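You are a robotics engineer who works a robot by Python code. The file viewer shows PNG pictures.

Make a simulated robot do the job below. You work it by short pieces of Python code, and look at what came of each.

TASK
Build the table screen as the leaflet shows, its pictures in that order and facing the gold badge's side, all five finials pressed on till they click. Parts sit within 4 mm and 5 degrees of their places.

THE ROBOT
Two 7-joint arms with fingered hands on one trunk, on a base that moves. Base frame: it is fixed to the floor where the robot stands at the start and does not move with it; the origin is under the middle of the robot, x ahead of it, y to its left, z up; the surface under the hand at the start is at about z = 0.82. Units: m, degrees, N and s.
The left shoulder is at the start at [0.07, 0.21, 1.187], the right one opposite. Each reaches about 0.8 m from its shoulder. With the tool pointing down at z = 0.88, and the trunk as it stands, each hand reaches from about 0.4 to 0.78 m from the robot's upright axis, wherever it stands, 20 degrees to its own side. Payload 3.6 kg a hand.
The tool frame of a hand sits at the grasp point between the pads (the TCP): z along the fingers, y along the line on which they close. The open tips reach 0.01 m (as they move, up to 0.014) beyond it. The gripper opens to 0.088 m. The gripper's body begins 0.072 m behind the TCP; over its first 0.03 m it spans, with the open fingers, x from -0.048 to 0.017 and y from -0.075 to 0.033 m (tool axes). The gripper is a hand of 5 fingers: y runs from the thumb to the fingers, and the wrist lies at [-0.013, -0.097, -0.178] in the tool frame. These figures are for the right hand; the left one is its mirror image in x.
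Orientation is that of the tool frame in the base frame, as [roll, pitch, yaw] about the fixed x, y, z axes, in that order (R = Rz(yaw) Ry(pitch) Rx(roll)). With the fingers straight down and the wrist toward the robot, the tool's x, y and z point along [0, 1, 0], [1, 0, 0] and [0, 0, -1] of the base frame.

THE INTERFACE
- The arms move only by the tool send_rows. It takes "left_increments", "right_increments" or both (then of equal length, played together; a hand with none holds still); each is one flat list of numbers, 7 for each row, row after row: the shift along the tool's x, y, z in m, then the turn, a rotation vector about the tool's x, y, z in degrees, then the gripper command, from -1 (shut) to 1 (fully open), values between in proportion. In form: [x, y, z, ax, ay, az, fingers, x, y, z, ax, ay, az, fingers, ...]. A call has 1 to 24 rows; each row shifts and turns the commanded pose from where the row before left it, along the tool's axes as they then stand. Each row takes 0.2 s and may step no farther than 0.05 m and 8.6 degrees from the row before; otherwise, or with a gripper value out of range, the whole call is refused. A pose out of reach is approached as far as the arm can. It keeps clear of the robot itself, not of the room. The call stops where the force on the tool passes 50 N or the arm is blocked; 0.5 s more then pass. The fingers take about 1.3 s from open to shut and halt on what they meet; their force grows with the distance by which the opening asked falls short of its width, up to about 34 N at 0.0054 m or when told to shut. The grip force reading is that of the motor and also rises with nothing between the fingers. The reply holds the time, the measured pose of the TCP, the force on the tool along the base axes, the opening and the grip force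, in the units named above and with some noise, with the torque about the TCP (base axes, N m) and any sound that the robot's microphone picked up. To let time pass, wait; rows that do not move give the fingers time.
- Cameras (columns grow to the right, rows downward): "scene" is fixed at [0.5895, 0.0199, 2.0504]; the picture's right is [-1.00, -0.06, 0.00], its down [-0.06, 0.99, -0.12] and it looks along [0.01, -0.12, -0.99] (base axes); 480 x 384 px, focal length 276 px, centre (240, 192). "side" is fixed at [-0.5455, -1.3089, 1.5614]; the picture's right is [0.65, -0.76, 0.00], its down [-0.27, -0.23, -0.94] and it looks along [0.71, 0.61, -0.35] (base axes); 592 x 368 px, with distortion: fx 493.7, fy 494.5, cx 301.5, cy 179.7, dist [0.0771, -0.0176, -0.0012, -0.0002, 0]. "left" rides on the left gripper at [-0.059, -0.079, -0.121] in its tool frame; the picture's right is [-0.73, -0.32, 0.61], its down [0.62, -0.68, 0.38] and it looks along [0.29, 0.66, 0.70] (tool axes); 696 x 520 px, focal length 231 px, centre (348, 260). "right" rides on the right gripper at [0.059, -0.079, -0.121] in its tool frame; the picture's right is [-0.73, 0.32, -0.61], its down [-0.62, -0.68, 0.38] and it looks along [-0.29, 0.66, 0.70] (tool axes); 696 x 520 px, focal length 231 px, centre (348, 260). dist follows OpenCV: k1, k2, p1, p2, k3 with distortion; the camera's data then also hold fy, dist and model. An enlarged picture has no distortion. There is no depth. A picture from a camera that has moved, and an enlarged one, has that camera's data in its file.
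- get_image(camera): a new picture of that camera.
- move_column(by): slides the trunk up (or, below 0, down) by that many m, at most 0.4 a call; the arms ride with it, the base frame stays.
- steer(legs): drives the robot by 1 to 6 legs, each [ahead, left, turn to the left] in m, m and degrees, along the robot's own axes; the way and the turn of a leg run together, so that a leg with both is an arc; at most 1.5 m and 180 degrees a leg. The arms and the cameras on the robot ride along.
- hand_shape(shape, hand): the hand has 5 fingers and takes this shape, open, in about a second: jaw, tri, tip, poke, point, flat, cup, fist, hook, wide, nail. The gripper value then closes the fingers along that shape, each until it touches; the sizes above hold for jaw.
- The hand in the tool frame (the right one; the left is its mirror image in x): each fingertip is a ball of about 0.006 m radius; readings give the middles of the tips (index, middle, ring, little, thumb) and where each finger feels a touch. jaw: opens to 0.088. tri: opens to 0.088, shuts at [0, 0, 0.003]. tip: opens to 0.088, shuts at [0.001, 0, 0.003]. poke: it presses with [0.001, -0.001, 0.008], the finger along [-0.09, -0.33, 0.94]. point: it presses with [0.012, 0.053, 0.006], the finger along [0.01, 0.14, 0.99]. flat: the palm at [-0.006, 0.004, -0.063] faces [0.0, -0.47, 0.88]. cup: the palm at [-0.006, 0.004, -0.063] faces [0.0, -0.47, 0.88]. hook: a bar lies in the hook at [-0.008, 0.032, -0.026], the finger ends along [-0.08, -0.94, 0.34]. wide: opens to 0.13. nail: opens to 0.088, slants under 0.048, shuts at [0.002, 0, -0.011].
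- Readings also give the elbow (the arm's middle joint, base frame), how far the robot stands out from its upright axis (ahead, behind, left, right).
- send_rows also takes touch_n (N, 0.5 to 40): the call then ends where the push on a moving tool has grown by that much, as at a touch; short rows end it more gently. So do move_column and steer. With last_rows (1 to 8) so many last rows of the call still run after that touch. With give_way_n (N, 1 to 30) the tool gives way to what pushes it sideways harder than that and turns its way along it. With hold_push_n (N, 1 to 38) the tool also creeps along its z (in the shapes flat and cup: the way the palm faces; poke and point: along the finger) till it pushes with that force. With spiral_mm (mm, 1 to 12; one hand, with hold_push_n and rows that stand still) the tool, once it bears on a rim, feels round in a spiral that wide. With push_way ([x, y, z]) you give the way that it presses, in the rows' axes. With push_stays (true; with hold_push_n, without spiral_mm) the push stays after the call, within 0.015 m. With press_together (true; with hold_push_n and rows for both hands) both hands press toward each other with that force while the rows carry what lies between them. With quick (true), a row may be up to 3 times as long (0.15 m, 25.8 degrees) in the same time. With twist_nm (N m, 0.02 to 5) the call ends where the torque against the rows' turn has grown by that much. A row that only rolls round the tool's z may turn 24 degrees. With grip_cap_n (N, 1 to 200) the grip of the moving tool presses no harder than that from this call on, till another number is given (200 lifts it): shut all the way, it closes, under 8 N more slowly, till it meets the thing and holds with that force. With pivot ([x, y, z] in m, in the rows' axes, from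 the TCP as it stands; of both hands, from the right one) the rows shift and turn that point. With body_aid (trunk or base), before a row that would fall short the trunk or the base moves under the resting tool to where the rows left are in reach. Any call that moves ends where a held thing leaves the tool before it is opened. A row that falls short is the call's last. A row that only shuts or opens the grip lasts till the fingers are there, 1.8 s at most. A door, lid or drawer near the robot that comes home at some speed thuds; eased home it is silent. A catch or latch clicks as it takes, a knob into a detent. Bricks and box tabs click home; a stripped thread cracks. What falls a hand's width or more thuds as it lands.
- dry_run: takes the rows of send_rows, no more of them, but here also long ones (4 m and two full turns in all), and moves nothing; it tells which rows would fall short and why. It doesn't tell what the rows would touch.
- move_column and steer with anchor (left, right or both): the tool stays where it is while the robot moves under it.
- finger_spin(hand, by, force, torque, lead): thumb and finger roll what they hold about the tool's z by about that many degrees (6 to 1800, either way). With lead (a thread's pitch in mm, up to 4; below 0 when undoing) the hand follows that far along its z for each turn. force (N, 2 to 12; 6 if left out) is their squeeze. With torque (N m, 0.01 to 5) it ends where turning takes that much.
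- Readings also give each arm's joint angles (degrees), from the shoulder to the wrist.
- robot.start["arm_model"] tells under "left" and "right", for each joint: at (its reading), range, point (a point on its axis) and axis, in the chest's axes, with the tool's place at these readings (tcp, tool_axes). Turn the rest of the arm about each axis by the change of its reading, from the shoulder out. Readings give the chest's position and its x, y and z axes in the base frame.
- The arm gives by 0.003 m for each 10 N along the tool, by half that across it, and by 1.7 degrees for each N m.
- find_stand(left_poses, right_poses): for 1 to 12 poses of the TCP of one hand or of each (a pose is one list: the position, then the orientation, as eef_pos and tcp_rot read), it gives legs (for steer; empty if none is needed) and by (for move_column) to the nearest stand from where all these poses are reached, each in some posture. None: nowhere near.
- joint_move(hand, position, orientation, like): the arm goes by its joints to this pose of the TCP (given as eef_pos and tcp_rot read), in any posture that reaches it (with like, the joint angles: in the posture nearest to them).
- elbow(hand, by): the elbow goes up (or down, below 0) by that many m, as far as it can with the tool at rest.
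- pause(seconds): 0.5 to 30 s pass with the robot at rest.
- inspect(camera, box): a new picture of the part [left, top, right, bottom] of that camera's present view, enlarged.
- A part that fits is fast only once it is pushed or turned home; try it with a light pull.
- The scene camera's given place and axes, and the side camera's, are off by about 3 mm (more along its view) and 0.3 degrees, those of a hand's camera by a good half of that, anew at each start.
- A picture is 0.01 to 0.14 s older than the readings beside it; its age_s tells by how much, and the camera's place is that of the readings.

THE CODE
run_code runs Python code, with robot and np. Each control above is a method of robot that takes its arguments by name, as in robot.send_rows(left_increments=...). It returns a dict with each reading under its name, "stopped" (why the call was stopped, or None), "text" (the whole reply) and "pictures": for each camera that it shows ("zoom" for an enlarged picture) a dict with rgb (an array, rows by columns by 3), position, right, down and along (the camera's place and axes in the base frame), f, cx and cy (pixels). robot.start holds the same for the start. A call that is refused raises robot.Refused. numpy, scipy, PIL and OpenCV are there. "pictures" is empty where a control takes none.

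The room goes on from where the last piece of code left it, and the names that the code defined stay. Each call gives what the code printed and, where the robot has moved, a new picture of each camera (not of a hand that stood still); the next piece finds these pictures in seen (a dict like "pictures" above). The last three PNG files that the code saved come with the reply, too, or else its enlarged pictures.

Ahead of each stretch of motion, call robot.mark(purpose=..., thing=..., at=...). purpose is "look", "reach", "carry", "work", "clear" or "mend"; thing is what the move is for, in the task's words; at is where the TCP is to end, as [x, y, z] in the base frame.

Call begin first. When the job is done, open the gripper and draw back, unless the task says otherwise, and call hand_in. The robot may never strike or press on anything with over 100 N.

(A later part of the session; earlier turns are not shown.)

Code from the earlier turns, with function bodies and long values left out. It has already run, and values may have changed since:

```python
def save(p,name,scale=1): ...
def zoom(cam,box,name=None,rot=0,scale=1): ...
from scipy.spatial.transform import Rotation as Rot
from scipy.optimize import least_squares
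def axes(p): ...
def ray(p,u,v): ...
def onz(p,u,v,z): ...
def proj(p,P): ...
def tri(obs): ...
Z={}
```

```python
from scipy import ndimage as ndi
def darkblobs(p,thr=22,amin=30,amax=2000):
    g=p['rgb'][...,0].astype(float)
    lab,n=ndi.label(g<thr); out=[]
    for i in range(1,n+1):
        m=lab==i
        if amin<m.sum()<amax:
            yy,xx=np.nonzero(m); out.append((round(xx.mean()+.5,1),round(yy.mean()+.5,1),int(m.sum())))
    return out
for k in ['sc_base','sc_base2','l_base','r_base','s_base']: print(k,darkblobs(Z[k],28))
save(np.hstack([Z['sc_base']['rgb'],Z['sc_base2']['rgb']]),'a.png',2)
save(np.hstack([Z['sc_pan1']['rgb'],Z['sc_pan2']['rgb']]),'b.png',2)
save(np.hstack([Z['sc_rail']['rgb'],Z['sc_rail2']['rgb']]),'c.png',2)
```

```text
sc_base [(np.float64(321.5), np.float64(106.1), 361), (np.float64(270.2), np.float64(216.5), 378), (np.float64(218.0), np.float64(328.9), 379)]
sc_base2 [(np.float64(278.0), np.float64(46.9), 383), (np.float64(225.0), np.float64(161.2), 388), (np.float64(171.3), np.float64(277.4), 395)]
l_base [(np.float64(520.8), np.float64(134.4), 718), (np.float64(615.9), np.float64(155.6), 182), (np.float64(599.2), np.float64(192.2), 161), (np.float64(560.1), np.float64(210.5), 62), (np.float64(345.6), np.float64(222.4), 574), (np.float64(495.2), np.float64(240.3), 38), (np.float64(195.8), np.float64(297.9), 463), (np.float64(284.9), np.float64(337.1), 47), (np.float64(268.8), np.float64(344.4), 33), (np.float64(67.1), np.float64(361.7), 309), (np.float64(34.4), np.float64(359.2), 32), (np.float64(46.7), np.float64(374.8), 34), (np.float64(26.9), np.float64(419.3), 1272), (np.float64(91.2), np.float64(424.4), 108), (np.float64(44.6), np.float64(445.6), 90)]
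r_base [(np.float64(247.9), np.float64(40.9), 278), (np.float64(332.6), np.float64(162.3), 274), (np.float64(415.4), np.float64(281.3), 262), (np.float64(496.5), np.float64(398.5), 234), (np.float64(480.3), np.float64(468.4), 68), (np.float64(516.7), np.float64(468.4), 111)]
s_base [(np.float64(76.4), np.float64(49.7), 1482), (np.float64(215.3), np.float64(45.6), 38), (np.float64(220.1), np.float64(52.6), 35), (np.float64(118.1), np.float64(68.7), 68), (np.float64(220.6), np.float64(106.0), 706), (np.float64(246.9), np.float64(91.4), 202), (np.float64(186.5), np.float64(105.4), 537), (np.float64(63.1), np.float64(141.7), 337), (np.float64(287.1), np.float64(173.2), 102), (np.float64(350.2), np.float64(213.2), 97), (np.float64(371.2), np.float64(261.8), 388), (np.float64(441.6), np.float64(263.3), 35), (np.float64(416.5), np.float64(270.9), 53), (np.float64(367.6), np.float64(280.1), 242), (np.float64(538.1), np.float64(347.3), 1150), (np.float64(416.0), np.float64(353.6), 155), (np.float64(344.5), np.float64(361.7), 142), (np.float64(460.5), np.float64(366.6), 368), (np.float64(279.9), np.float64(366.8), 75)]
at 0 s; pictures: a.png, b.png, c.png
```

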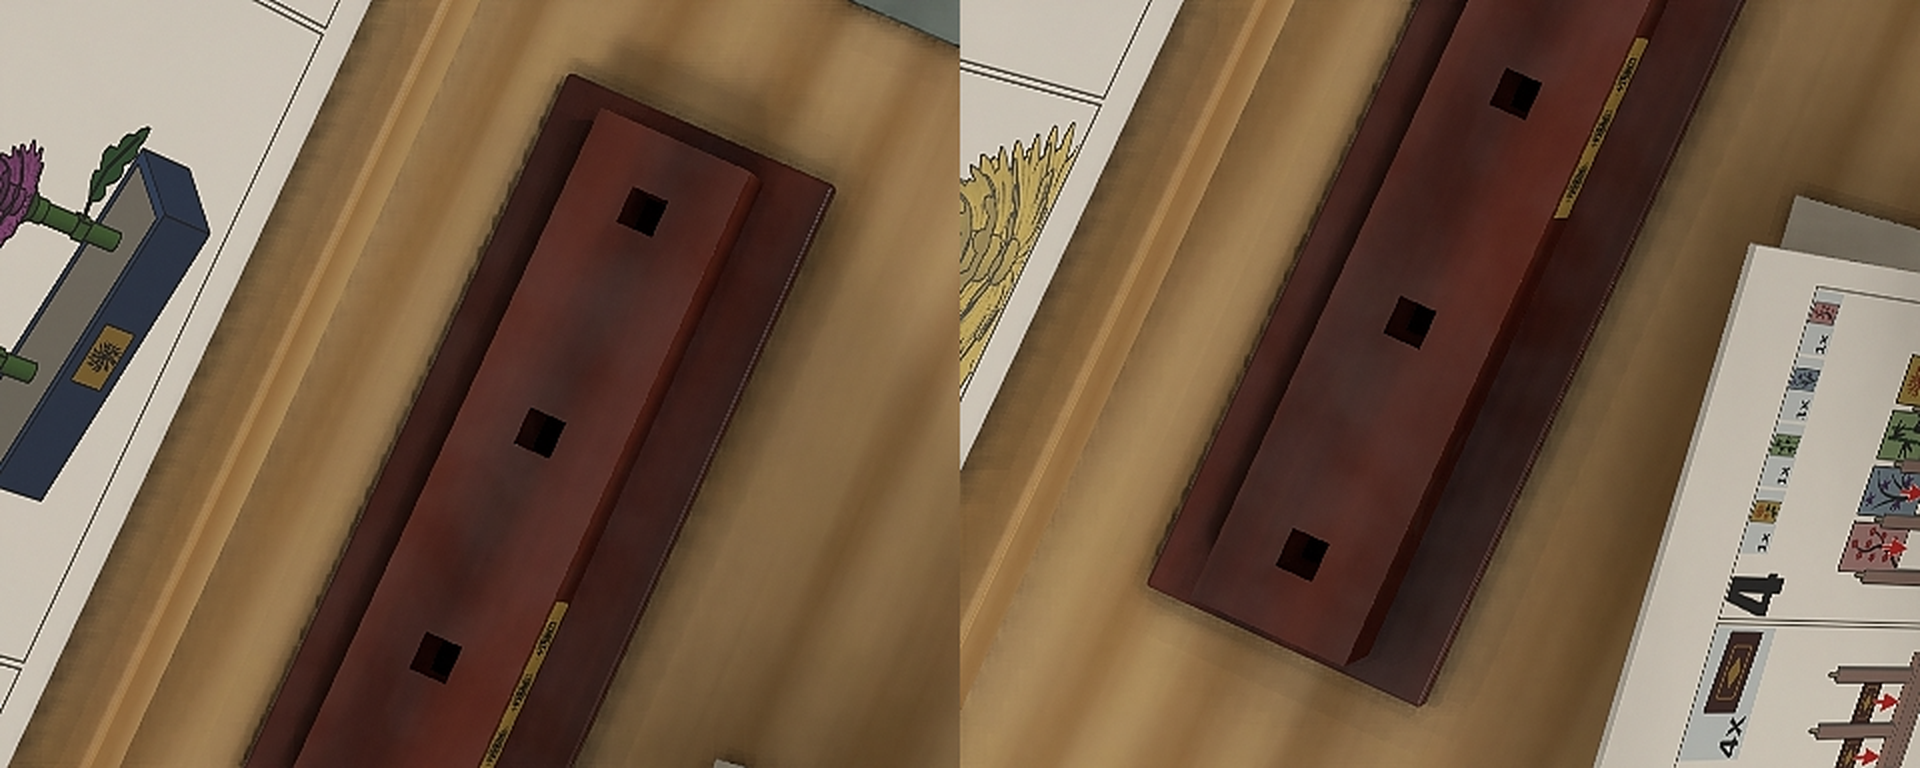

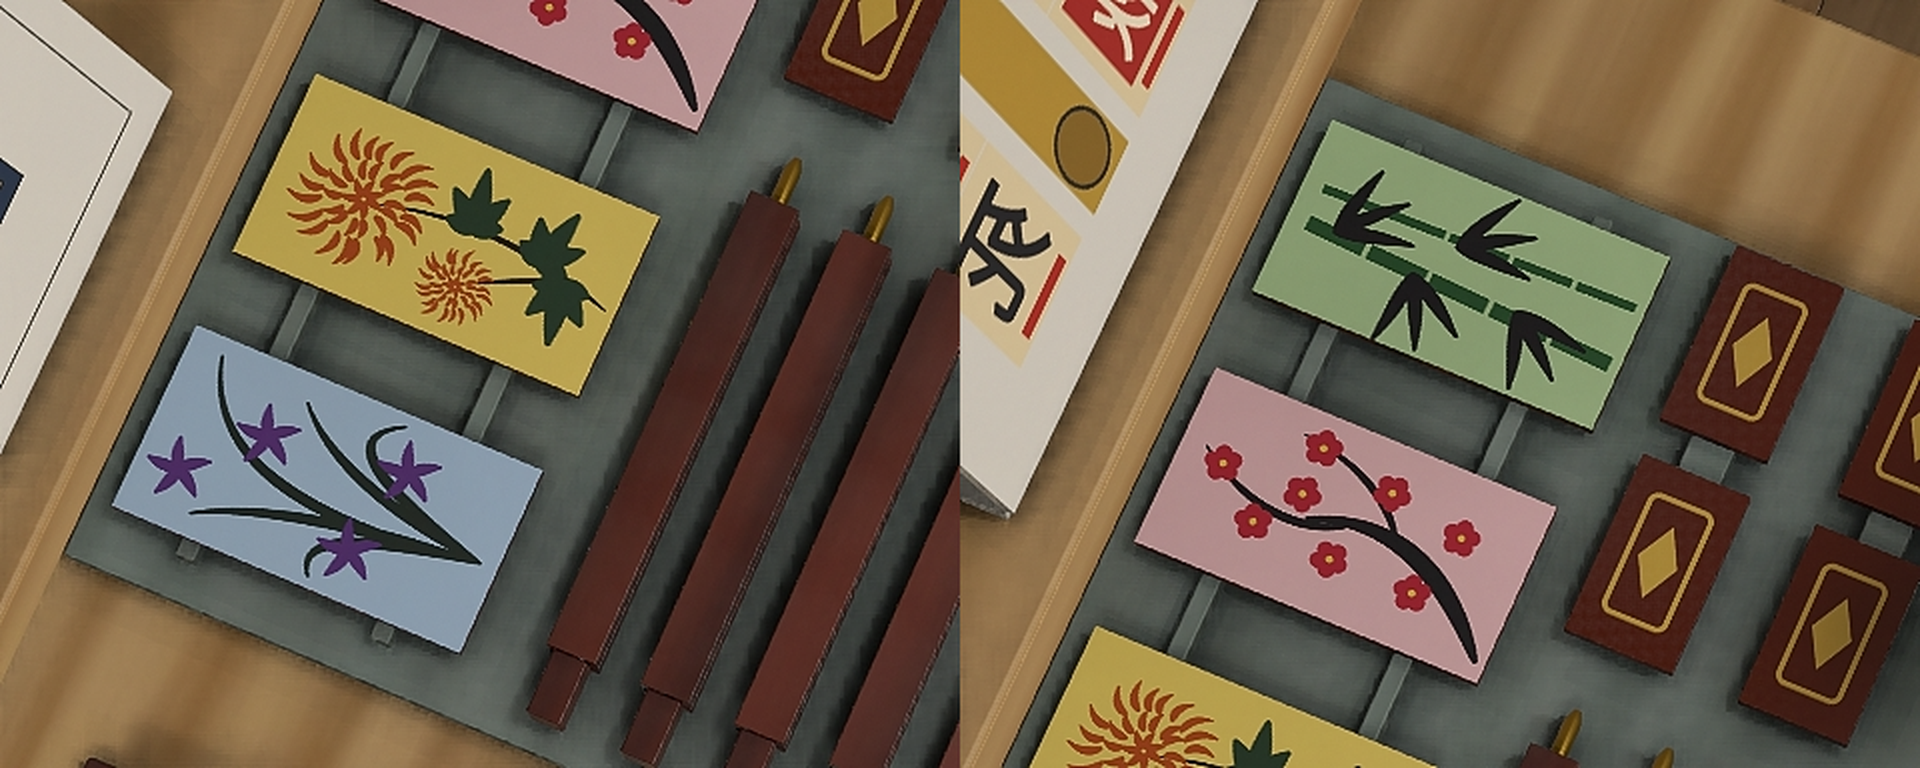

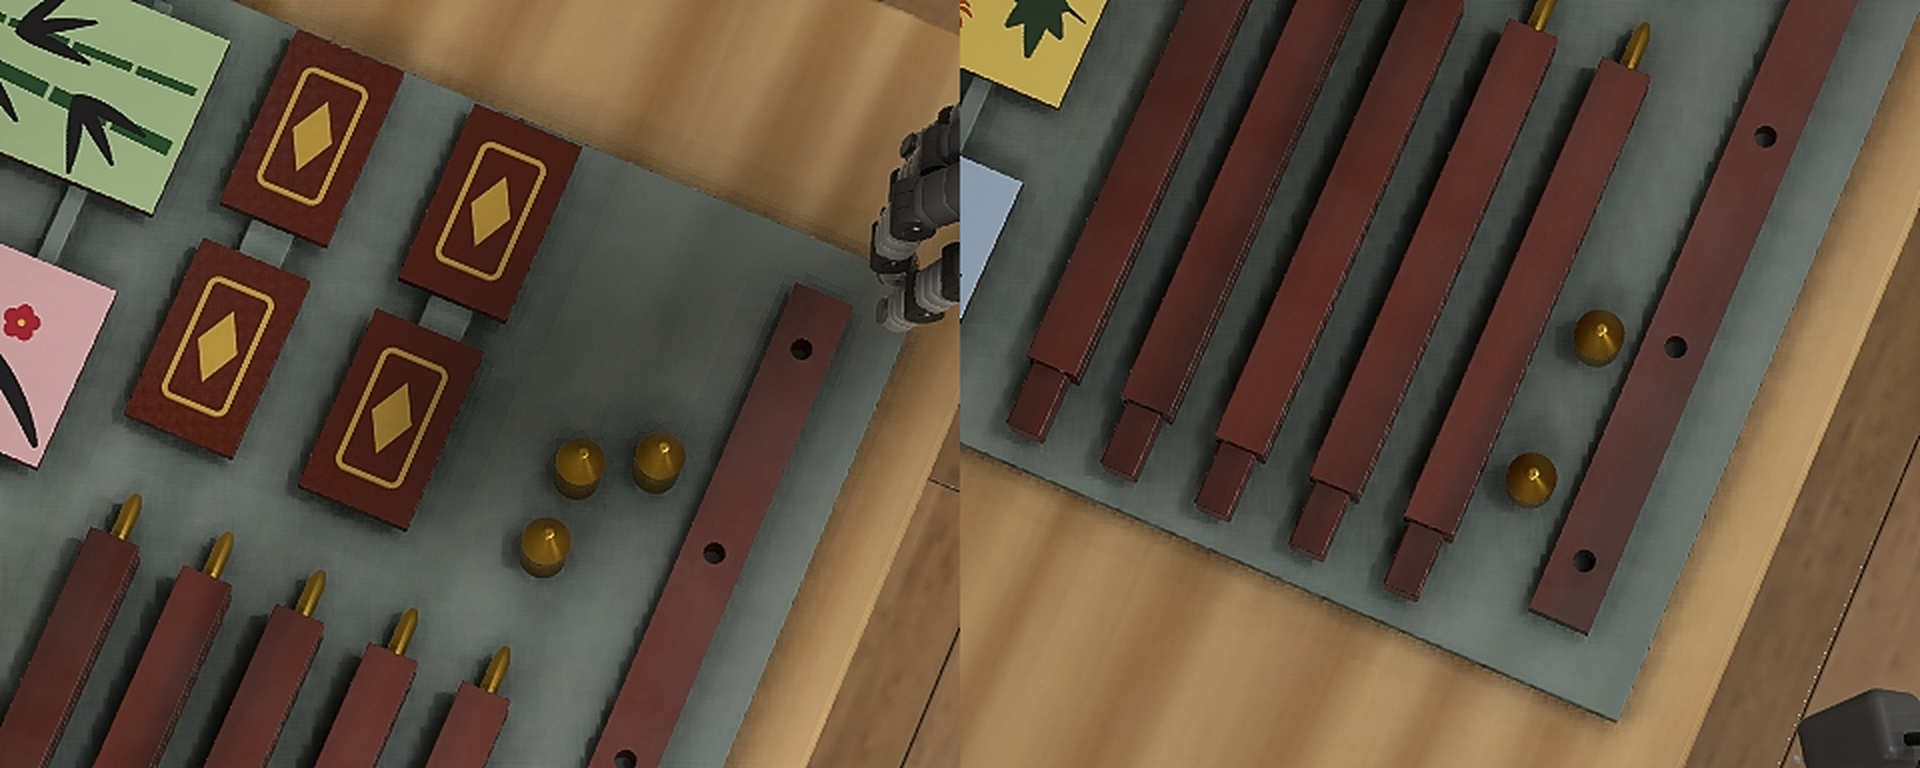

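```python
OBS=[]
def ob(k,s,d,off=0):
    for n,(u,v) in d.items(): OBS.append((k,n,(u-off)/s,v/s))
ob('sc_base',1,dict(h1=(321.5,106.1),h2=(270.2,216.5),h3=(218,328.9)));ob('sc_base2',1,dict(h4=(225,161.2),h5=(171.3,277.4)))
ob('l_base',1,dict(h1=(520.4,133.6),h2=(345.6,222.4),h3=(195.8,297.9)))
ob('r_base',1,dict(h4=(247.9,40.9),h3=(332.6,162.3),h2=(415.4,281.3),h1=(497.5,398.7)))
ob('s_base',1,dict(h1=(351.5,213),h2=(287.3,173),h5=(118,68.5)))
ob('sc_pan1',2,dict(bFL=(112,505),bFR=(196,326),bNR=(543,470),bNL=(460,652),yFL=(233,251),yFR=(316,74),yNR=(660,216),yNL=(579,395)))
ob('r_pan',1.6,dict(bNL=(202,97),bFL=(469,61),bFR=(577,219),bNR=(334,282),yNL=(386,360),yFL=(623,282),yFR=(728,437),yNR=(513,540),kNL=(577,626),kFL=(780,509)))
ob('l_post',1.6,dict(bFL=(275,103),bFR=(433,15),bNR=(582,193),bNL=(385,279),yNL=(678,150),yNR=(940,34),r5=(813,780),f1=(846,663)))
ob('s_mat',2,dict(bNL=(459,113),bFL=(659,69),bFR=(730,112),bNR=(526,160),yNL=(557,180),yFL=(764,130),yFR=(841,177),yNR=(632,229),kNL=(671,254),kFL=(887,200),kFR=(971,254),kNR=(752,311),gNL=(797,337),gFL=(1021,277),gFR=(1113,335),gNR=(889,401),
 r5=(94,222),r4=(165,284),r3=(242,352),r2=(327,427),r1=(420,509),p1=(366,347),p2=(431,329),p3=(494,313),p4=(556,297),p5=(617,281),f1=(159,198),f2=(204,240),f3=(410,350),f4=(446,378),f5=(413,403),aFL=(679,327),aNL=(561,360),aNR=(661,438),aFR=(789,403)))
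ob('sc_pan2',2,dict(kFL=(1135,541),kFR=(1216,368),kNR=(1556,508),kNL=(1477,683),gFL=(1253,290),gFR=(1333,120),gNR=(1670,258),gNL=(1592,430)),960)
ob('sc_rail',2,dict(r1=(801,349),r2=(714,553),p5=(136,494),p4=(228,532),p3=(321,570),p2=(413,608),p1=(506,646),f3=(550,535),f4=(584,454),f5=(665,449),aFR=(312,136),aFL=(217,346),aNR=(490,211),aNL=(392,418)))
ob('sc_rail2',2,dict(r3=(1765,136),r4=(1675,347),r5=(1584,561),f1=(1534,473),f2=(1603,330)),960)
ob('r_post',1.6,dict(r5=(82,268),r4=(280,535),r3=(474,796),f1=(243,273),f2=(371,453)))
ob('r_fin',1.6,dict(r2=(196,672),p1=(222,341),p2=(327,279),p3=(421,223),p4=(504,174),p5=(579,130),f3=(346,449),f4=(423,551),f5=(382,659),aFL=(690,292),aNL=(553,399),aNR=(723,650),aFR=(846,514)))
names=sorted({o[1] for o in OBS})
X0={n:tri([(Z[k],u,v) for k,m,u,v in OBS if m==n])[0] for n in names}
cams=['sc','s','l','r']
def corr(p,c):
    q=dict(p); R=Rot.from_rotvec(c[3:]).as_matrix(); A=axes(p)@R.T
    q['position']=np.array(p['position'])+c[:3]; q['right'],q['down'],q['along']=A; return q
def res(x):
    C={c:x[6*i:6*i+6] for i,c in enumerate(cams)}; P={n:x[24+3*i:27+3*i] for i,n in enumerate(names)}
    ZZ={k:corr(Z[k],C[k.split('_')[0]]) for k in Z}
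    r=[]
    for k,n,u,v in OBS: r+=list((proj(ZZ[k],P[n])[0]-[u,v])/0.6)
    for c in cams:
        s=1 if c[0]=='s' else 0.65
        r+=list(C[c][:3]/(0.003*s))+list(C[c][3:]/np.radians(0.3*s))
    for grp in (['h1','h2','h3','h4','h5'],['r1','r2','r3','r4','r5'],[n for n in names if n[0] in 'bykg'],['f1','f2','f3','f4','f5'],['p1','p2','p3','p4','p5']):
        z=np.array([P[n][2] for n in grp]); r+=list((z-z.mean())/0.0003)
    return np.array(r)
x0=np.r_[np.zeros(24),np.concatenate([X0[n] for n in names])]
sol=least_squares(res,x0,loss='soft_l1',x_scale=0.001)
C={c:sol.x[6*i:6*i+6] for i,c in enumerate(cams)}; P={n:sol.x[24+3*i:27+3*i] for i,n in enumerate(names)}
np.set_printoptions(precision=4,suppress=True,linewidth=150)
print(np.sqrt(np.mean(sol.fun**2)))
for c in cams: print(c,C[c][:3],np.degrees(C[c][3:]))
for n in names: print(n,P[n],X0[n])
d=P['h5']-P['h1']; print(np.degrees(np.arctan2(d[1],d[0])),np.linalg.norm(d)/4)
d=P['r5']-P['r1']; print(np.degrees(np.arctan2(d[1],d[0])),np.linalg.norm(d)/4)
```

```text
0.6691606314288642
sc [-0.0019  0.001   0.0017] [ 0.0326  0.0873 -0.0204]
s [ 0.0004  0.0006 -0.0012] [-0.0271 -0.4185 -0.0649]
l [-0.0006  0.0003  0.0012] [ 0.0215 -0.1216  0.0121]
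r [ 0.0013 -0.0011 -0.0014] [ 0.0033 -0.1988 -0.0809]
aFL [ 0.628  -0.5072  0.8403] [ 0.6291 -0.5072  0.8338]
aFR [ 0.5974 -0.5935  0.8396] [ 0.5982 -0.5943  0.8336]
aNL [ 0.5599 -0.4833  0.8402] [ 0.5606 -0.4834  0.8334]
aNR [ 0.5265 -0.5684  0.8403] [ 0.5272 -0.569   0.8343]
bFL [ 0.902  -0.2954  0.8401] [ 0.9034 -0.295   0.8344]
bFR [ 0.8765 -0.3669  0.8399] [ 0.8778 -0.3667  0.8341]
bNL [ 0.7674 -0.2476  0.8403] [ 0.7681 -0.247   0.8351]
bNR [ 0.7419 -0.3189  0.8401] [ 0.7425 -0.3186  0.8347]
f1 [ 0.5441 -0.2174  0.8532] [ 0.544  -0.217   0.8479]
f2 [ 0.522  -0.2738  0.8533] [ 0.5225 -0.272   0.8467]
f3 [ 0.498  -0.4365  0.8532] [ 0.4986 -0.4361  0.8466]
f4 [ 0.4872 -0.4683  0.8533] [ 0.4876 -0.4684  0.847 ]
f5 [ 0.4567 -0.4729  0.8533] [ 0.4569 -0.4729  0.8471]
gFL [ 0.7911 -0.6074  0.8401] [ 0.7934 -0.6089  0.8315]
gFR [ 0.7653 -0.6785  0.8401] [ 0.7666 -0.6788  0.8322]
gNL [ 0.6566 -0.5588  0.8402] [ 0.6574 -0.559   0.8329]
gNR [ 0.6308 -0.6301  0.8401] [ 0.6315 -0.6303  0.8327]
h1 [ 0.8658 -0.1464  0.8567] [ 0.8668 -0.1453  0.8511]
h2 [ 0.8955 -0.0634  0.8566] [ 0.8967 -0.0619  0.8508]
h3 [0.9254 0.0196 0.8565] [0.927  0.0202 0.8539]
h4 [0.9552 0.1026 0.8566] [0.9568 0.1037 0.8546]
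h5 [0.9848 0.1857 0.8566] [0.9874 0.1891 0.8455]
kFL [ 0.8281 -0.5032  0.8401] [ 0.8307 -0.5034  0.8332]
kFR [ 0.8024 -0.5744  0.8401] [ 0.8038 -0.5747  0.8311]
kNL [ 0.6935 -0.4551  0.8403] [ 0.6947 -0.4546  0.8343]
kNR [ 0.6679 -0.5261  0.8402] [ 0.6682 -0.5256  0.8328]
p1 [ 0.5112 -0.3965  0.8366] [ 0.5117 -0.3963  0.8298]
p2 [ 0.5471 -0.4092  0.8367] [ 0.5479 -0.409   0.8302]
p3 [ 0.5831 -0.4219  0.8367] [ 0.584  -0.4217  0.8302]
p4 [ 0.6191 -0.4347  0.8366] [ 0.6202 -0.4344  0.83  ]
p5 [ 0.6551 -0.4475  0.8366] [ 0.6564 -0.4473  0.83  ]
r1 [ 0.4048 -0.5214  0.8378] [ 0.4046 -0.5215  0.8314]
r2 [ 0.4342 -0.4385  0.8378] [ 0.4342 -0.4385  0.8312]
r3 [ 0.464  -0.3552  0.8378] [ 0.4642 -0.3544  0.831 ]
r4 [ 0.4936 -0.2719  0.8378] [ 0.4939 -0.2705  0.8309]
r5 [ 0.523  -0.1889  0.8378] [ 0.5227 -0.1881  0.8323]
yFL [ 0.8657 -0.397   0.8402] [ 0.868  -0.3962  0.8333]
yFR [ 0.8396 -0.4684  0.8401] [ 0.8416 -0.4678  0.8333]
yNL [ 0.7308 -0.3491  0.8401] [ 0.7315 -0.3489  0.8347]
yNR [ 0.7051 -0.4204  0.8403] [ 0.7056 -0.4205  0.8355]
70.28880713449689 0.08820188540397364
70.43200374739837 0.0882269607555199
at 0 s; pictures: none, as the robot has not moved
```

```python
TH=np.radians(-19.7)
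ea=np.array([np.cos(TH),np.sin(TH),0]); eb=np.array([-np.sin(TH),np.cos(TH),0]); ez=np.array([0,0,1.])
RT=np.c_[ea,eb,ez]; O=np.array([P['h3'][0],P['h3'][1],0])
def T(p): return (np.array(p)-O)@RT      # base -> table
def B(q): return O+np.array(q)@RT.T
ZC={k:corr(Z[k],C[k.split('_')[0]]) for k in Z}
for n in names: print(n,T(P[n]))
def pz(k,s,u,v,z,off=0): return T(onz(ZC[k],(u-off)/s,v/s,z))
def tr(*o):
    X,e=tri([(ZC[k],u/s,v/s) for k,s,u,v in o]); return T(X),np.round(e,4)
print('base top NR',tr(('r_base',1.6,780,699),('s_base',2,671,470),('l_base',1.6,970,241)))
print('base top FR',tr(('r_base',1.6,893,703),('s_base',2,825,437),('l_base',1.6,906,91)))
print('base bot NR',tr(('r_base',1.6,757,753),('s_base',2,671,543),('l_base',1.6,993,293)))
print('foot NR',tr(('r_base',1.6,718,772),('s_base',2,621,573),('l_base',1.6,1062,345)))
print('foot FR',tr(('r_base',1.6,920,769),('s_base',2,901,510),('l_base',1.6,945,76)))
print('mat NR top',tr(('sc_pan2',2,1332-960,78),('s_mat',2,1158,368)))
print('mat FL top',tr(('sc_pan1',2,66,552),('l_post',1.6,231,127),('r_pan',1.6,444,36)))
print('mat NL top',tr(('sc_rail2',2,1616-960,719),('s_mat',2,3,221)))
print('post1 top pin end near',tr(('sc_rail',2,509,699),('s_mat',2,335,318),('r_fin',1.6,158,283)))
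print('post1 top pin end far',tr(('sc_rail',2,462,683),('s_mat',2,361,312),('r_fin',1.6,215,247)))
print('post1 bot pin end near',tr(('s_mat',2,334,346),('r_fin',1.6,136,304)))
print('post1 top foot near',tr(('sc_rail2',2,1452-960,534),('l_post',1.6,672,645),('r_post',1.6,243,185)))
print('post1 top foot far',tr(('sc_rail2',2,1405-960,517),('l_post',1.6,649,599),('r_post',1.6,310,176)))
print('post1 ten near',tr(('sc_rail2',2,1416-960,596),('l_post',1.6,578,657),('r_post',1.6,197,116)))
print('post1 ten far',tr(('sc_rail2',2,1384-960,584),('l_post',1.6,562,630),('r_post',1.6,243,110)))
print('rail L far',tr(('sc_rail2',2,1530-960,609),('l_post',1.6,693,763),('r_post',1.6,77,188)))
print('rail R near',tr(('sc_rail',2,853,304),('s_mat',2,425,541)))
print('rail R far',tr(('sc_rail',2,797,284),('s_mat',2,469,530)))
```

```text
aFL [-0.1024 -0.5962  0.8403]
aFR [-0.1021 -0.6877  0.8396]
aNL [-0.1746 -0.5967  0.8402]
aNR [-0.1773 -0.688   0.8403]
bFL [ 0.0842 -0.3045  0.8401]
bFR [ 0.0842 -0.3803  0.8399]
bNL [-0.0587 -0.3048  0.8403]
bNR [-0.0586 -0.3805  0.8401]
f1 [-0.2791 -0.3517  0.8532]
f2 [-0.2808 -0.4122  0.8533]
f3 [-0.2486 -0.5735  0.8532]
f4 [-0.2481 -0.607   0.8533]
f5 [-0.2753 -0.6217  0.8533]
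gFL [ 0.0849 -0.6355  0.8401]
gFR [ 0.0846 -0.7112  0.8401]
gNL [-0.0581 -0.6351  0.8402]
gNR [-0.0584 -0.711   0.8401]
h1 [-0.0002 -0.1764  0.8567]
h2 [-0.0002 -0.0882  0.8566]
h3 [0.     0.     0.8565]
h4 [0.0001 0.0882 0.8566]
h5 [-0.0001  0.1764  0.8566]
kFL [ 0.0846 -0.5249  0.8401]
kFR [ 0.0845 -0.6007  0.8401]
kNL [-0.0583 -0.5251  0.8403]
kNR [-0.0585 -0.6005  0.8402]
p1 [-0.2497 -0.5313  0.8366]
p2 [-0.2116 -0.5312  0.8367]
p3 [-0.1734 -0.531   0.8367]
p4 [-0.1352 -0.5309  0.8366]
p5 [-0.097  -0.5309  0.8366]
r1 [-0.3078 -0.6848  0.8378]
r2 [-0.308  -0.5969  0.8378]
r3 [-0.3081 -0.5083  0.8378]
r4 [-0.3083 -0.42    0.8378]
r5 [-0.3086 -0.3319  0.8378]
yFL [ 0.0842 -0.4123  0.8402]
yFR [ 0.0837 -0.4883  0.8401]
yNL [-0.059  -0.4127  0.8401]
yNR [-0.0591 -0.4885  0.8403]
base top NR (array([-0.0304, -0.2061,  0.8566]), array([0.0001, 0.0002, 0.0002]))
base top FR (array([ 0.0294, -0.2055,  0.8565]), array([0.0005, 0.0005, 0.0001]))
base bot NR (array([-0.0293, -0.2052,  0.8301]), array([0.0004, 0.0003, 0.0002]))
foot NR (array([-0.0544, -0.215 ,  0.8291]), array([0.0011, 0.0008, 0.0005]))
foot FR (array([ 0.0537, -0.2147,  0.8294]), array([0.0007, 0.0005, 0.0004]))
mat NR top (array([ 0.0961, -0.7329,  0.8283]), array([0.0001, 0.0001]))
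mat FL top (array([ 0.0966, -0.2829,  0.8282]), array([0.0002, 0.0001, 0.0002]))
mat NL top (array([-0.3425, -0.2837,  0.8261]), array([0.0001, 0.0001]))
post1 top pin end near (array([-0.2582, -0.5111,  0.8449]), array([0.0008, 0.0018, 0.0011]))
post1 top pin end far (array([-0.2401, -0.5096,  0.8443]), array([0.0002, 0.0004, 0.0005]))
post1 bot pin end near (array([-0.2579, -0.5106,  0.8289]), array([0.0012, 0.0012]))
post1 top foot near (array([-0.2593, -0.3198,  0.8453]), array([0.0008, 0.001 , 0.0001]))
post1 top foot far (array([-0.2408, -0.3202,  0.8457]), array([0.001 , 0.0005, 0.0009]))
post1 ten near (array([-0.256 , -0.2942,  0.8431]), array([0.0006, 0.0015, 0.0009]))
post1 ten far (array([-0.2437, -0.294 ,  0.8432]), array([0.0005, 0.0004, 0.0001]))
rail L far (array([-0.2968, -0.3077,  0.8373]), array([0.0004, 0.0002, 0.0005]))
rail R near (array([-0.3195, -0.7095,  0.8376]), array([0.0003, 0.0003]))
rail R far (array([-0.2965, -0.7092,  0.8363]), array([0., 0.]))
at 0 s; pictures: none, as the robot has not moved
```

```python
Z['s_leaf']=zoom('side',[150,80,330,215],'a.png',0,2)
Z['s_shelf']=zoom('side',[200,0,480,140],'b.png',0,2)
Z['sc_leaf']=zoom('scene',[90,210,270,370],'c.png',0,2.2)
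```

```text
at 0 s; pictures: a.png, b.png, c.png
```

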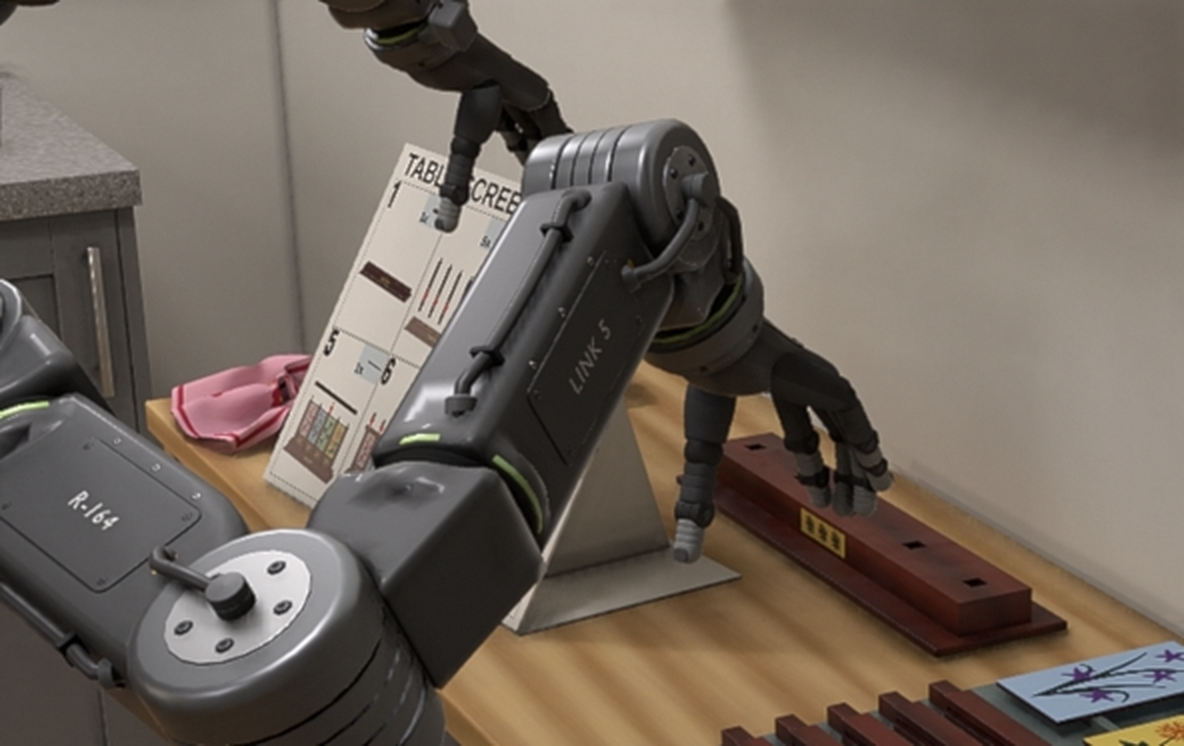

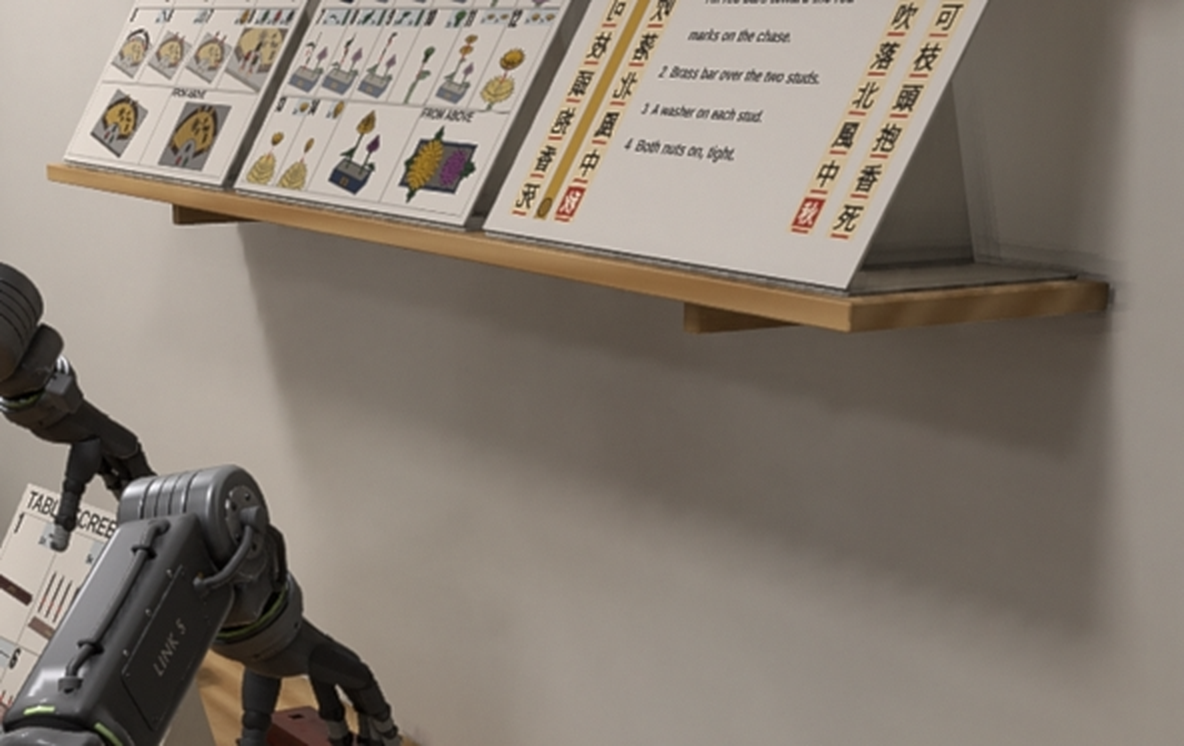

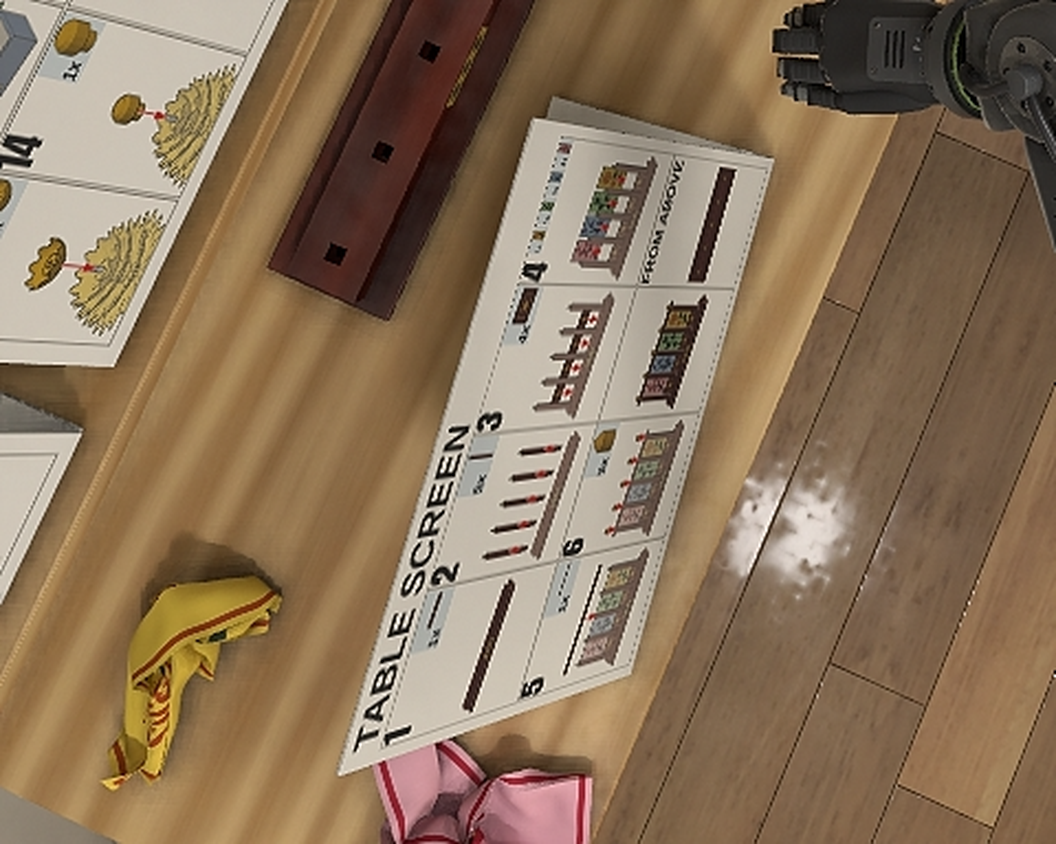

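```python
Z['sc_full']=robot.start['pictures']['scene']; Z['l_full']=robot.start['pictures']['left']; Z['r_full']=robot.start['pictures']['right']
ZC={k:corr(Z[k],C[k.split('_')[0]]) for k in Z}
tl=tr(('s_leaf',2,407,144),('sc_leaf',2.2,338,775));print('leaf TL',tl)
print('leaf BL',tr(('s_leaf',2,264,478),('sc_leaf',2.2,630,675)))
print('leaf BR',pz('sc_leaf',2.2,773,159,0.826), pz('s_leaf',2,520,632,0.824))
print('leaf TR',pz('sc_leaf',2.2,533,118,tl[0][2]))
print('leaf foot',tr(('s_leaf',2,739,574),('sc_leaf',2.2,553,97)))
print('shelf leaflet corner',tr(('s_shelf',2,464,226),('sc_full',1,183,117)))
print('shelf leaflet corner2',tr(('s_shelf',2,484,228),('sc_full',1,184,103)))
print('shelf leaflet corner3',tr(('s_shelf',2,221,184),('sc_leaf',2.2,111,366)))
print('wall',pz('s_leaf',2,900,470,0.824),pz('s_leaf',2,1180,640,0.824),pz('r_base',1.6,490,20,0.824),pz('r_base',1.6,1045,825,0.824))
print('front edge',pz('sc_leaf',2.2,612,830,0.824),pz('sc_leaf',2.2,895,120,0.824),pz('sc_rail2',2,1900-960,320,0.824))
print('table right end',pz('sc_rail',2,800,0,0.824))
print('robot',T([0,0,0]))
for u,v in [(850,330),(1107,308),(690,332),(800,324),(175,224),(48,180)]:
    o,d=ray(ZC['s_shelf'],u/2,v/2); o=T(o); d=d@RT
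    print((u,v),[o+d*(a-o[0])/d[0] for a in (-0.12,0.12)])
```

```text
leaf TL (array([-0.2005,  0.4074,  1.0845]), array([0.0004, 0.0004]))
leaf BL (array([-0.3489,  0.387 ,  0.8244]), array([0.0006, 0.0006]))
leaf BR [-0.2913 -0.0299  0.826 ] [-0.2897 -0.0313  0.824 ]
leaf TR [-0.1416 -0.0093  1.0845]
leaf foot (array([-0.1026, -0.0037,  0.8245]), array([0.0005, 0.0005]))
shelf leaflet corner (array([-0.0846, -0.3004,  1.4052]), array([0.0036, 0.0036]))
shelf leaflet corner2 (array([-0.0783, -0.3297,  1.4082]), array([0.002, 0.002]))
shelf leaflet corner3 (array([-0.0866,  0.1242,  1.4113]), array([0.0066, 0.0066]))
wall [0.1221 0.1521 0.824 ] [ 0.1132 -0.2718  0.824 ] [0.1187 0.2016 0.824 ] [ 0.1169 -0.2414  0.824 ]
front edge [-0.3842  0.4985  0.824 ] [-0.3718 -0.0995  0.824 ] [-0.3823 -0.467   0.824 ]
table right end [-0.2532 -0.8239  0.824 ]
robot [-0.8646 -0.3304  0.    ]
(850, 330) [array([-0.12  , -0.8023,  1.3915]), array([ 0.12  , -0.525 ,  1.3419])]
(1107, 308) [array([-0.12  , -0.9917,  1.4255]), array([ 0.12  , -0.7701,  1.386 ])]
(690, 332) [array([-0.12  , -0.6499,  1.3715]), array([ 0.12  , -0.3279,  1.3161])]
(800, 324) [array([-0.12  , -0.7576,  1.3895]), array([ 0.12  , -0.4672,  1.3393])]
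(175, 224) [array([-0.12  ,  0.1748,  1.371 ]), array([0.12  , 0.7392, 1.3154])]
(48, 180) [array([-0.12  ,  0.5202,  1.3892]), array([0.12 , 1.186, 1.339])]
at 0 s; pictures: none, as the robot has not moved
```

```python
import time
Z['sc_rb']=zoom('scene',[270,170,400,290],'a.png',0,2)
Z['s_hand']=zoom('side',[225,95,305,190],'b.png',0,2.5)
Z['l_shelf']=zoom('left',[0,0,200,260],'c.png',0,1.5)
print(robot.start['text'][-600:])
```

```text
ue: [-0.01, 0.03, -0.01]
right_gripper_width: 0.0876
right_finger_force: 0.1
right_shape: jaw
right_fingertips: [[0.0052, 0.049, 0.0015], [-0.0094, 0.0503, 0.0029], [-0.0224, 0.0497, -0.0003], [-0.0363, 0.048, -0.0157], [-0.0003, -0.0504, 0.0005]]
right_joint angles: [-60.3, 72.7, 87.2, 128.6, 85.6, -81.0, 21.6]
right_elbow: [0.0157, -0.51, 1.1556]
trunk travel left (down, up): [-0.722, 0.217]
robot x, y, heading: [0.0016, -0.0028, 0.1]
stands out: [0.632, 0.267, 0.33, 0.575]
chest position: [0.0026, -0.0015, 1.1864]
chest axes: [[1.0, 0.0, -0.0021], [0.0, 1.0, 0.0015], [0.0021, -0.0015, 1.0]]
at 0 s; pictures: a.png, b.png, c.png
```

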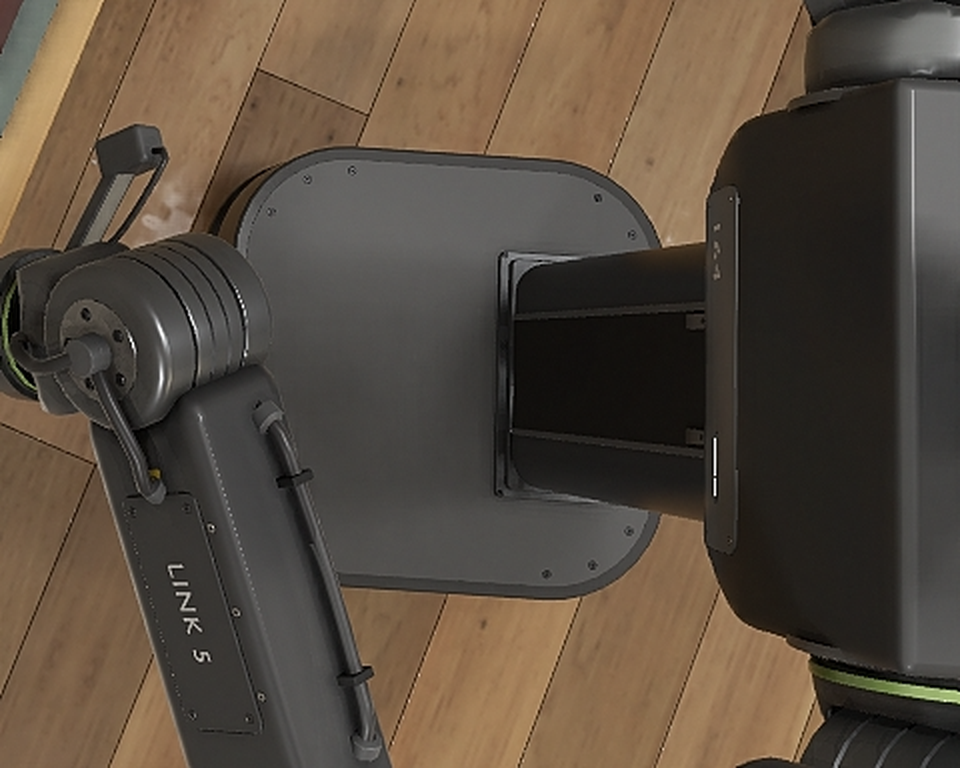

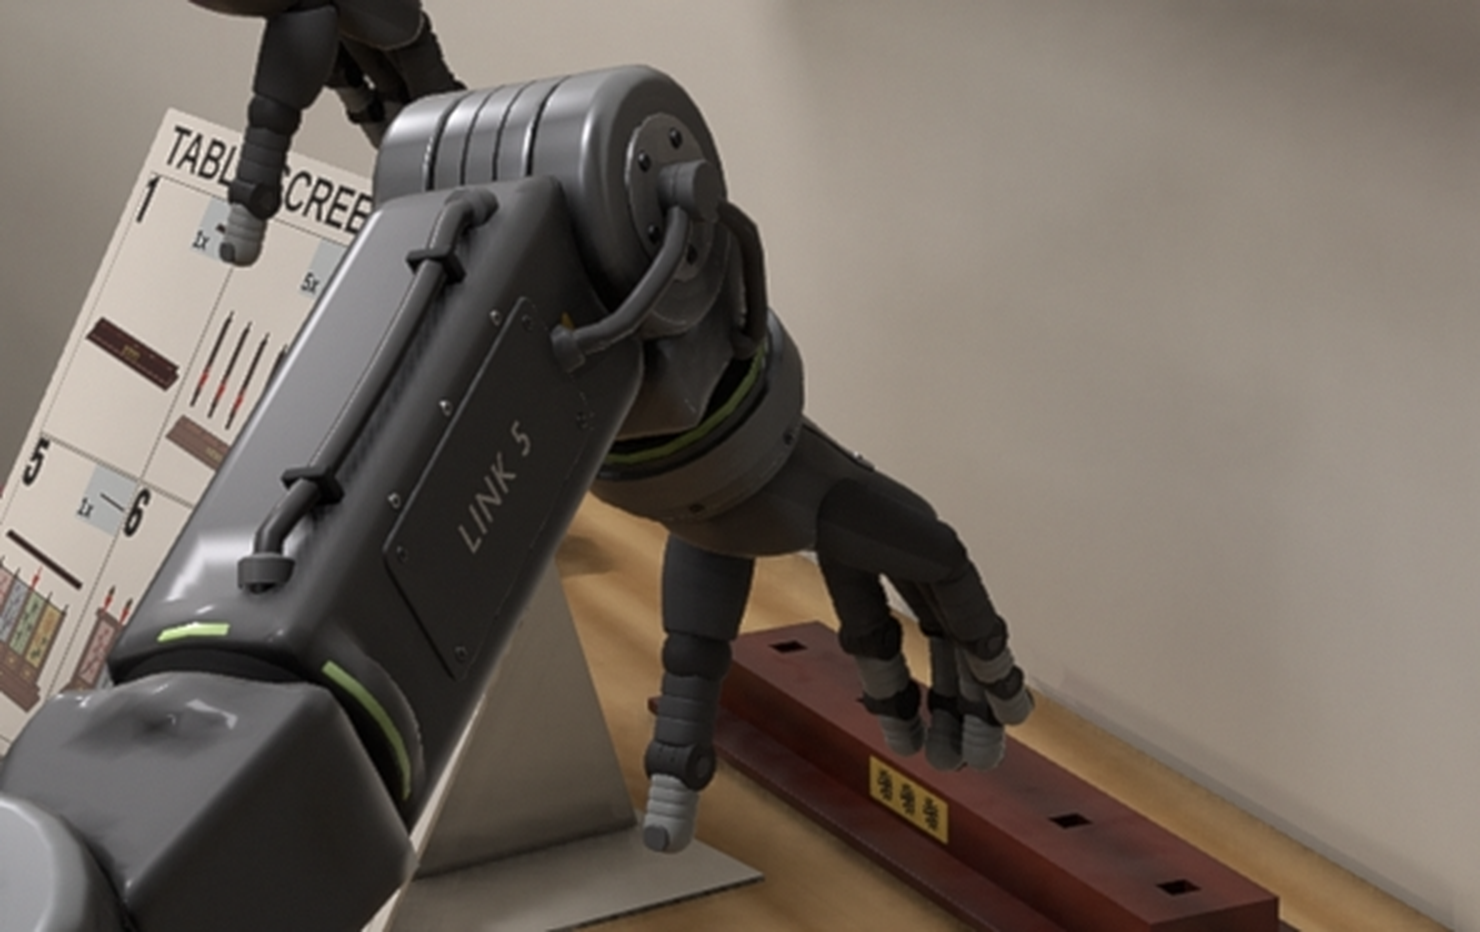

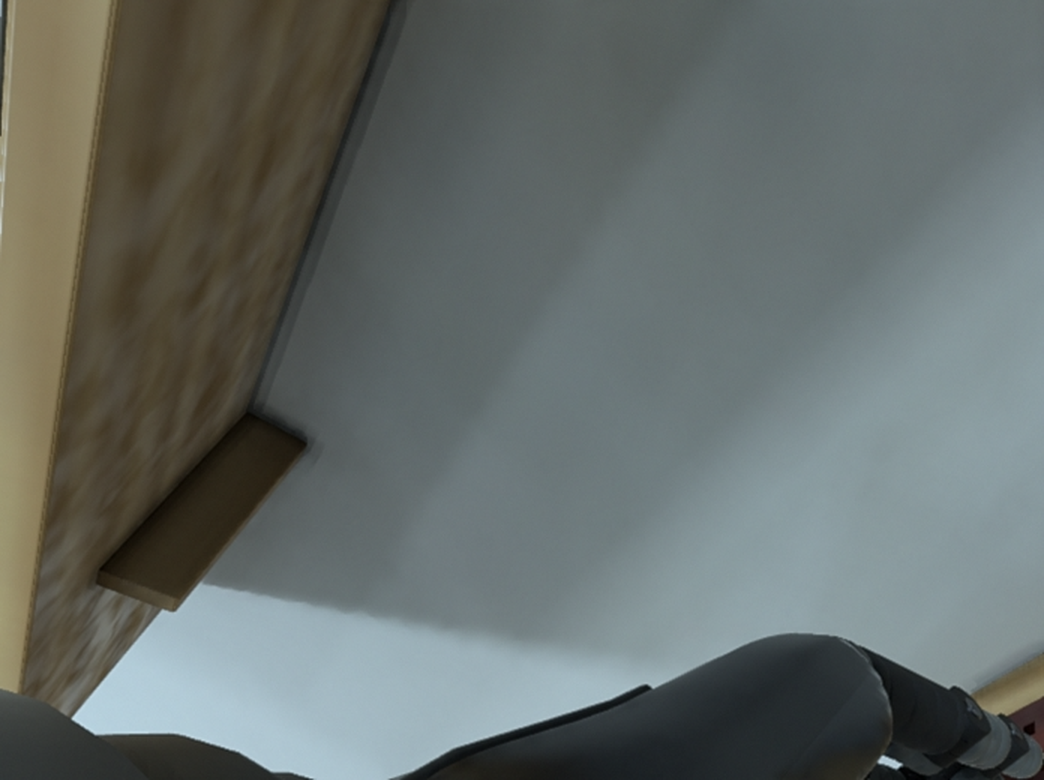

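```python
ZC={k:corr(Z[k],C[k.split('_')[0]]) for k in Z}
def linetri(obs):  # line parallel to b: solve (a,z)
    A=[];y=[]
    for k,s,u,v in obs:
        o,d=ray(ZC[k],u/s,v/s); o=T(o); d=d@RT; n=np.array([d[2],-d[0]]); n/=np.linalg.norm(n); A.append(n); y.append(n@o[[0,2]])
    return np.linalg.lstsq(np.array(A),np.array(y),rcond=None)[0]
print('shelf low front edge',linetri([('l_shelf',1.5,110,0),('l_shelf',1.5,22,680),('s_shelf',2,850,331),('s_shelf',2,48,180)]))
print('shelf wall edge',linetri([('l_shelf',1.5,392,0),('l_shelf',1.5,250,410),('s_shelf',2,1107,308)]))
print('bracket',tr(('l_shelf',1.5,158,607),('s_shelf',2,175,224)))
for z in (0.1,0.2,0.3):
    print(z,[onz(ZC['sc_rb'],u/2,v/2,z)[:2] for u,v in [(238,250),(215,230),(400,147),(450,595),(660,240),(330,147)]])
AM=robot.start['arm_model']
def fk(h,q):
    m=AM[h]; R=np.eye(3); t=np.zeros(3); pts=[];axs=[]
    for i in range(7):
        p=np.array(m['point'][i]); ax=np.array(m['axis'][i]); ax=ax/np.linalg.norm(ax)
        pts.append(R@p+t); axs.append(R@ax)
        Ri=Rot.from_rotvec(ax*np.radians(q[i]-m['at'][i])).as_matrix()
        t=R@(p-Ri@p)+t; R=R@Ri
    return R@np.array(m['tcp'])+t, R@np.array(m['tool_axes']).T, np.array(pts),np.array(axs)
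for h in ('left','right'):
    p,R,pts,axs=fk(h,AM[h]['at']); print(p,np.linalg.norm(pts[3]-pts[1]),np.linalg.norm(pts[5]-pts[3]), (pts[5]-p)@R,(pts[6]-p)@R,axs[6]@R)
    q=list(AM[h]['at']); q[3]=2; p,R,pts,axs=fk(h,q); print(np.linalg.norm(pts[5]-pts[1]))
    q[3]=25; p,R,pts,axs=fk(h,q); print(np.linalg.norm(pts[5]-pts[1]))
```

```text
shelf low front edge [-0.0934  1.3845]
shelf wall edge [0.1294 1.3844]
bracket (array([-0.0471,  0.3512,  1.3548]), array([0.0022, 0.0022]))
0.1 [array([ 0.1881, -0.1175]), array([ 0.2144, -0.138 ]), array([ 0.0126, -0.2435]), array([-0.0549,  0.2403]), array([-0.2775, -0.1582]), array([ 0.0904, -0.2386])]
0.2 [array([ 0.2086, -0.1105]), array([ 0.2335, -0.1299]), array([ 0.042, -0.23 ]), array([-0.0219,  0.2291]), array([-0.2331, -0.149 ]), array([ 0.1158, -0.2253])]
0.3 [array([ 0.2291, -0.1034]), array([ 0.2526, -0.1218]), array([ 0.0715, -0.2164]), array([0.011 , 0.2178]), array([-0.1888, -0.1399]), array([ 0.1413, -0.212 ])]
[ 0.5635 -0.0059 -0.0233] 0.30808967850286706 0.2926078946303397 [ 0.0126 -0.0969 -0.1778] [ 0.0126 -0.0638 -0.134 ] [-0.     -0.6018 -0.7986]
0.598792156403438
0.5963072937249403
[ 0.3608 -0.4187 -0.0798] 0.30816425814815057 0.2926526097611296 [-0.0127 -0.0969 -0.1779] [-0.0126 -0.0638 -0.1339] [-0.      0.6018  0.7986]
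0.5989105043999639
0.5964265965671918
at 0 s; pictures: none, as the robot has not moved
```

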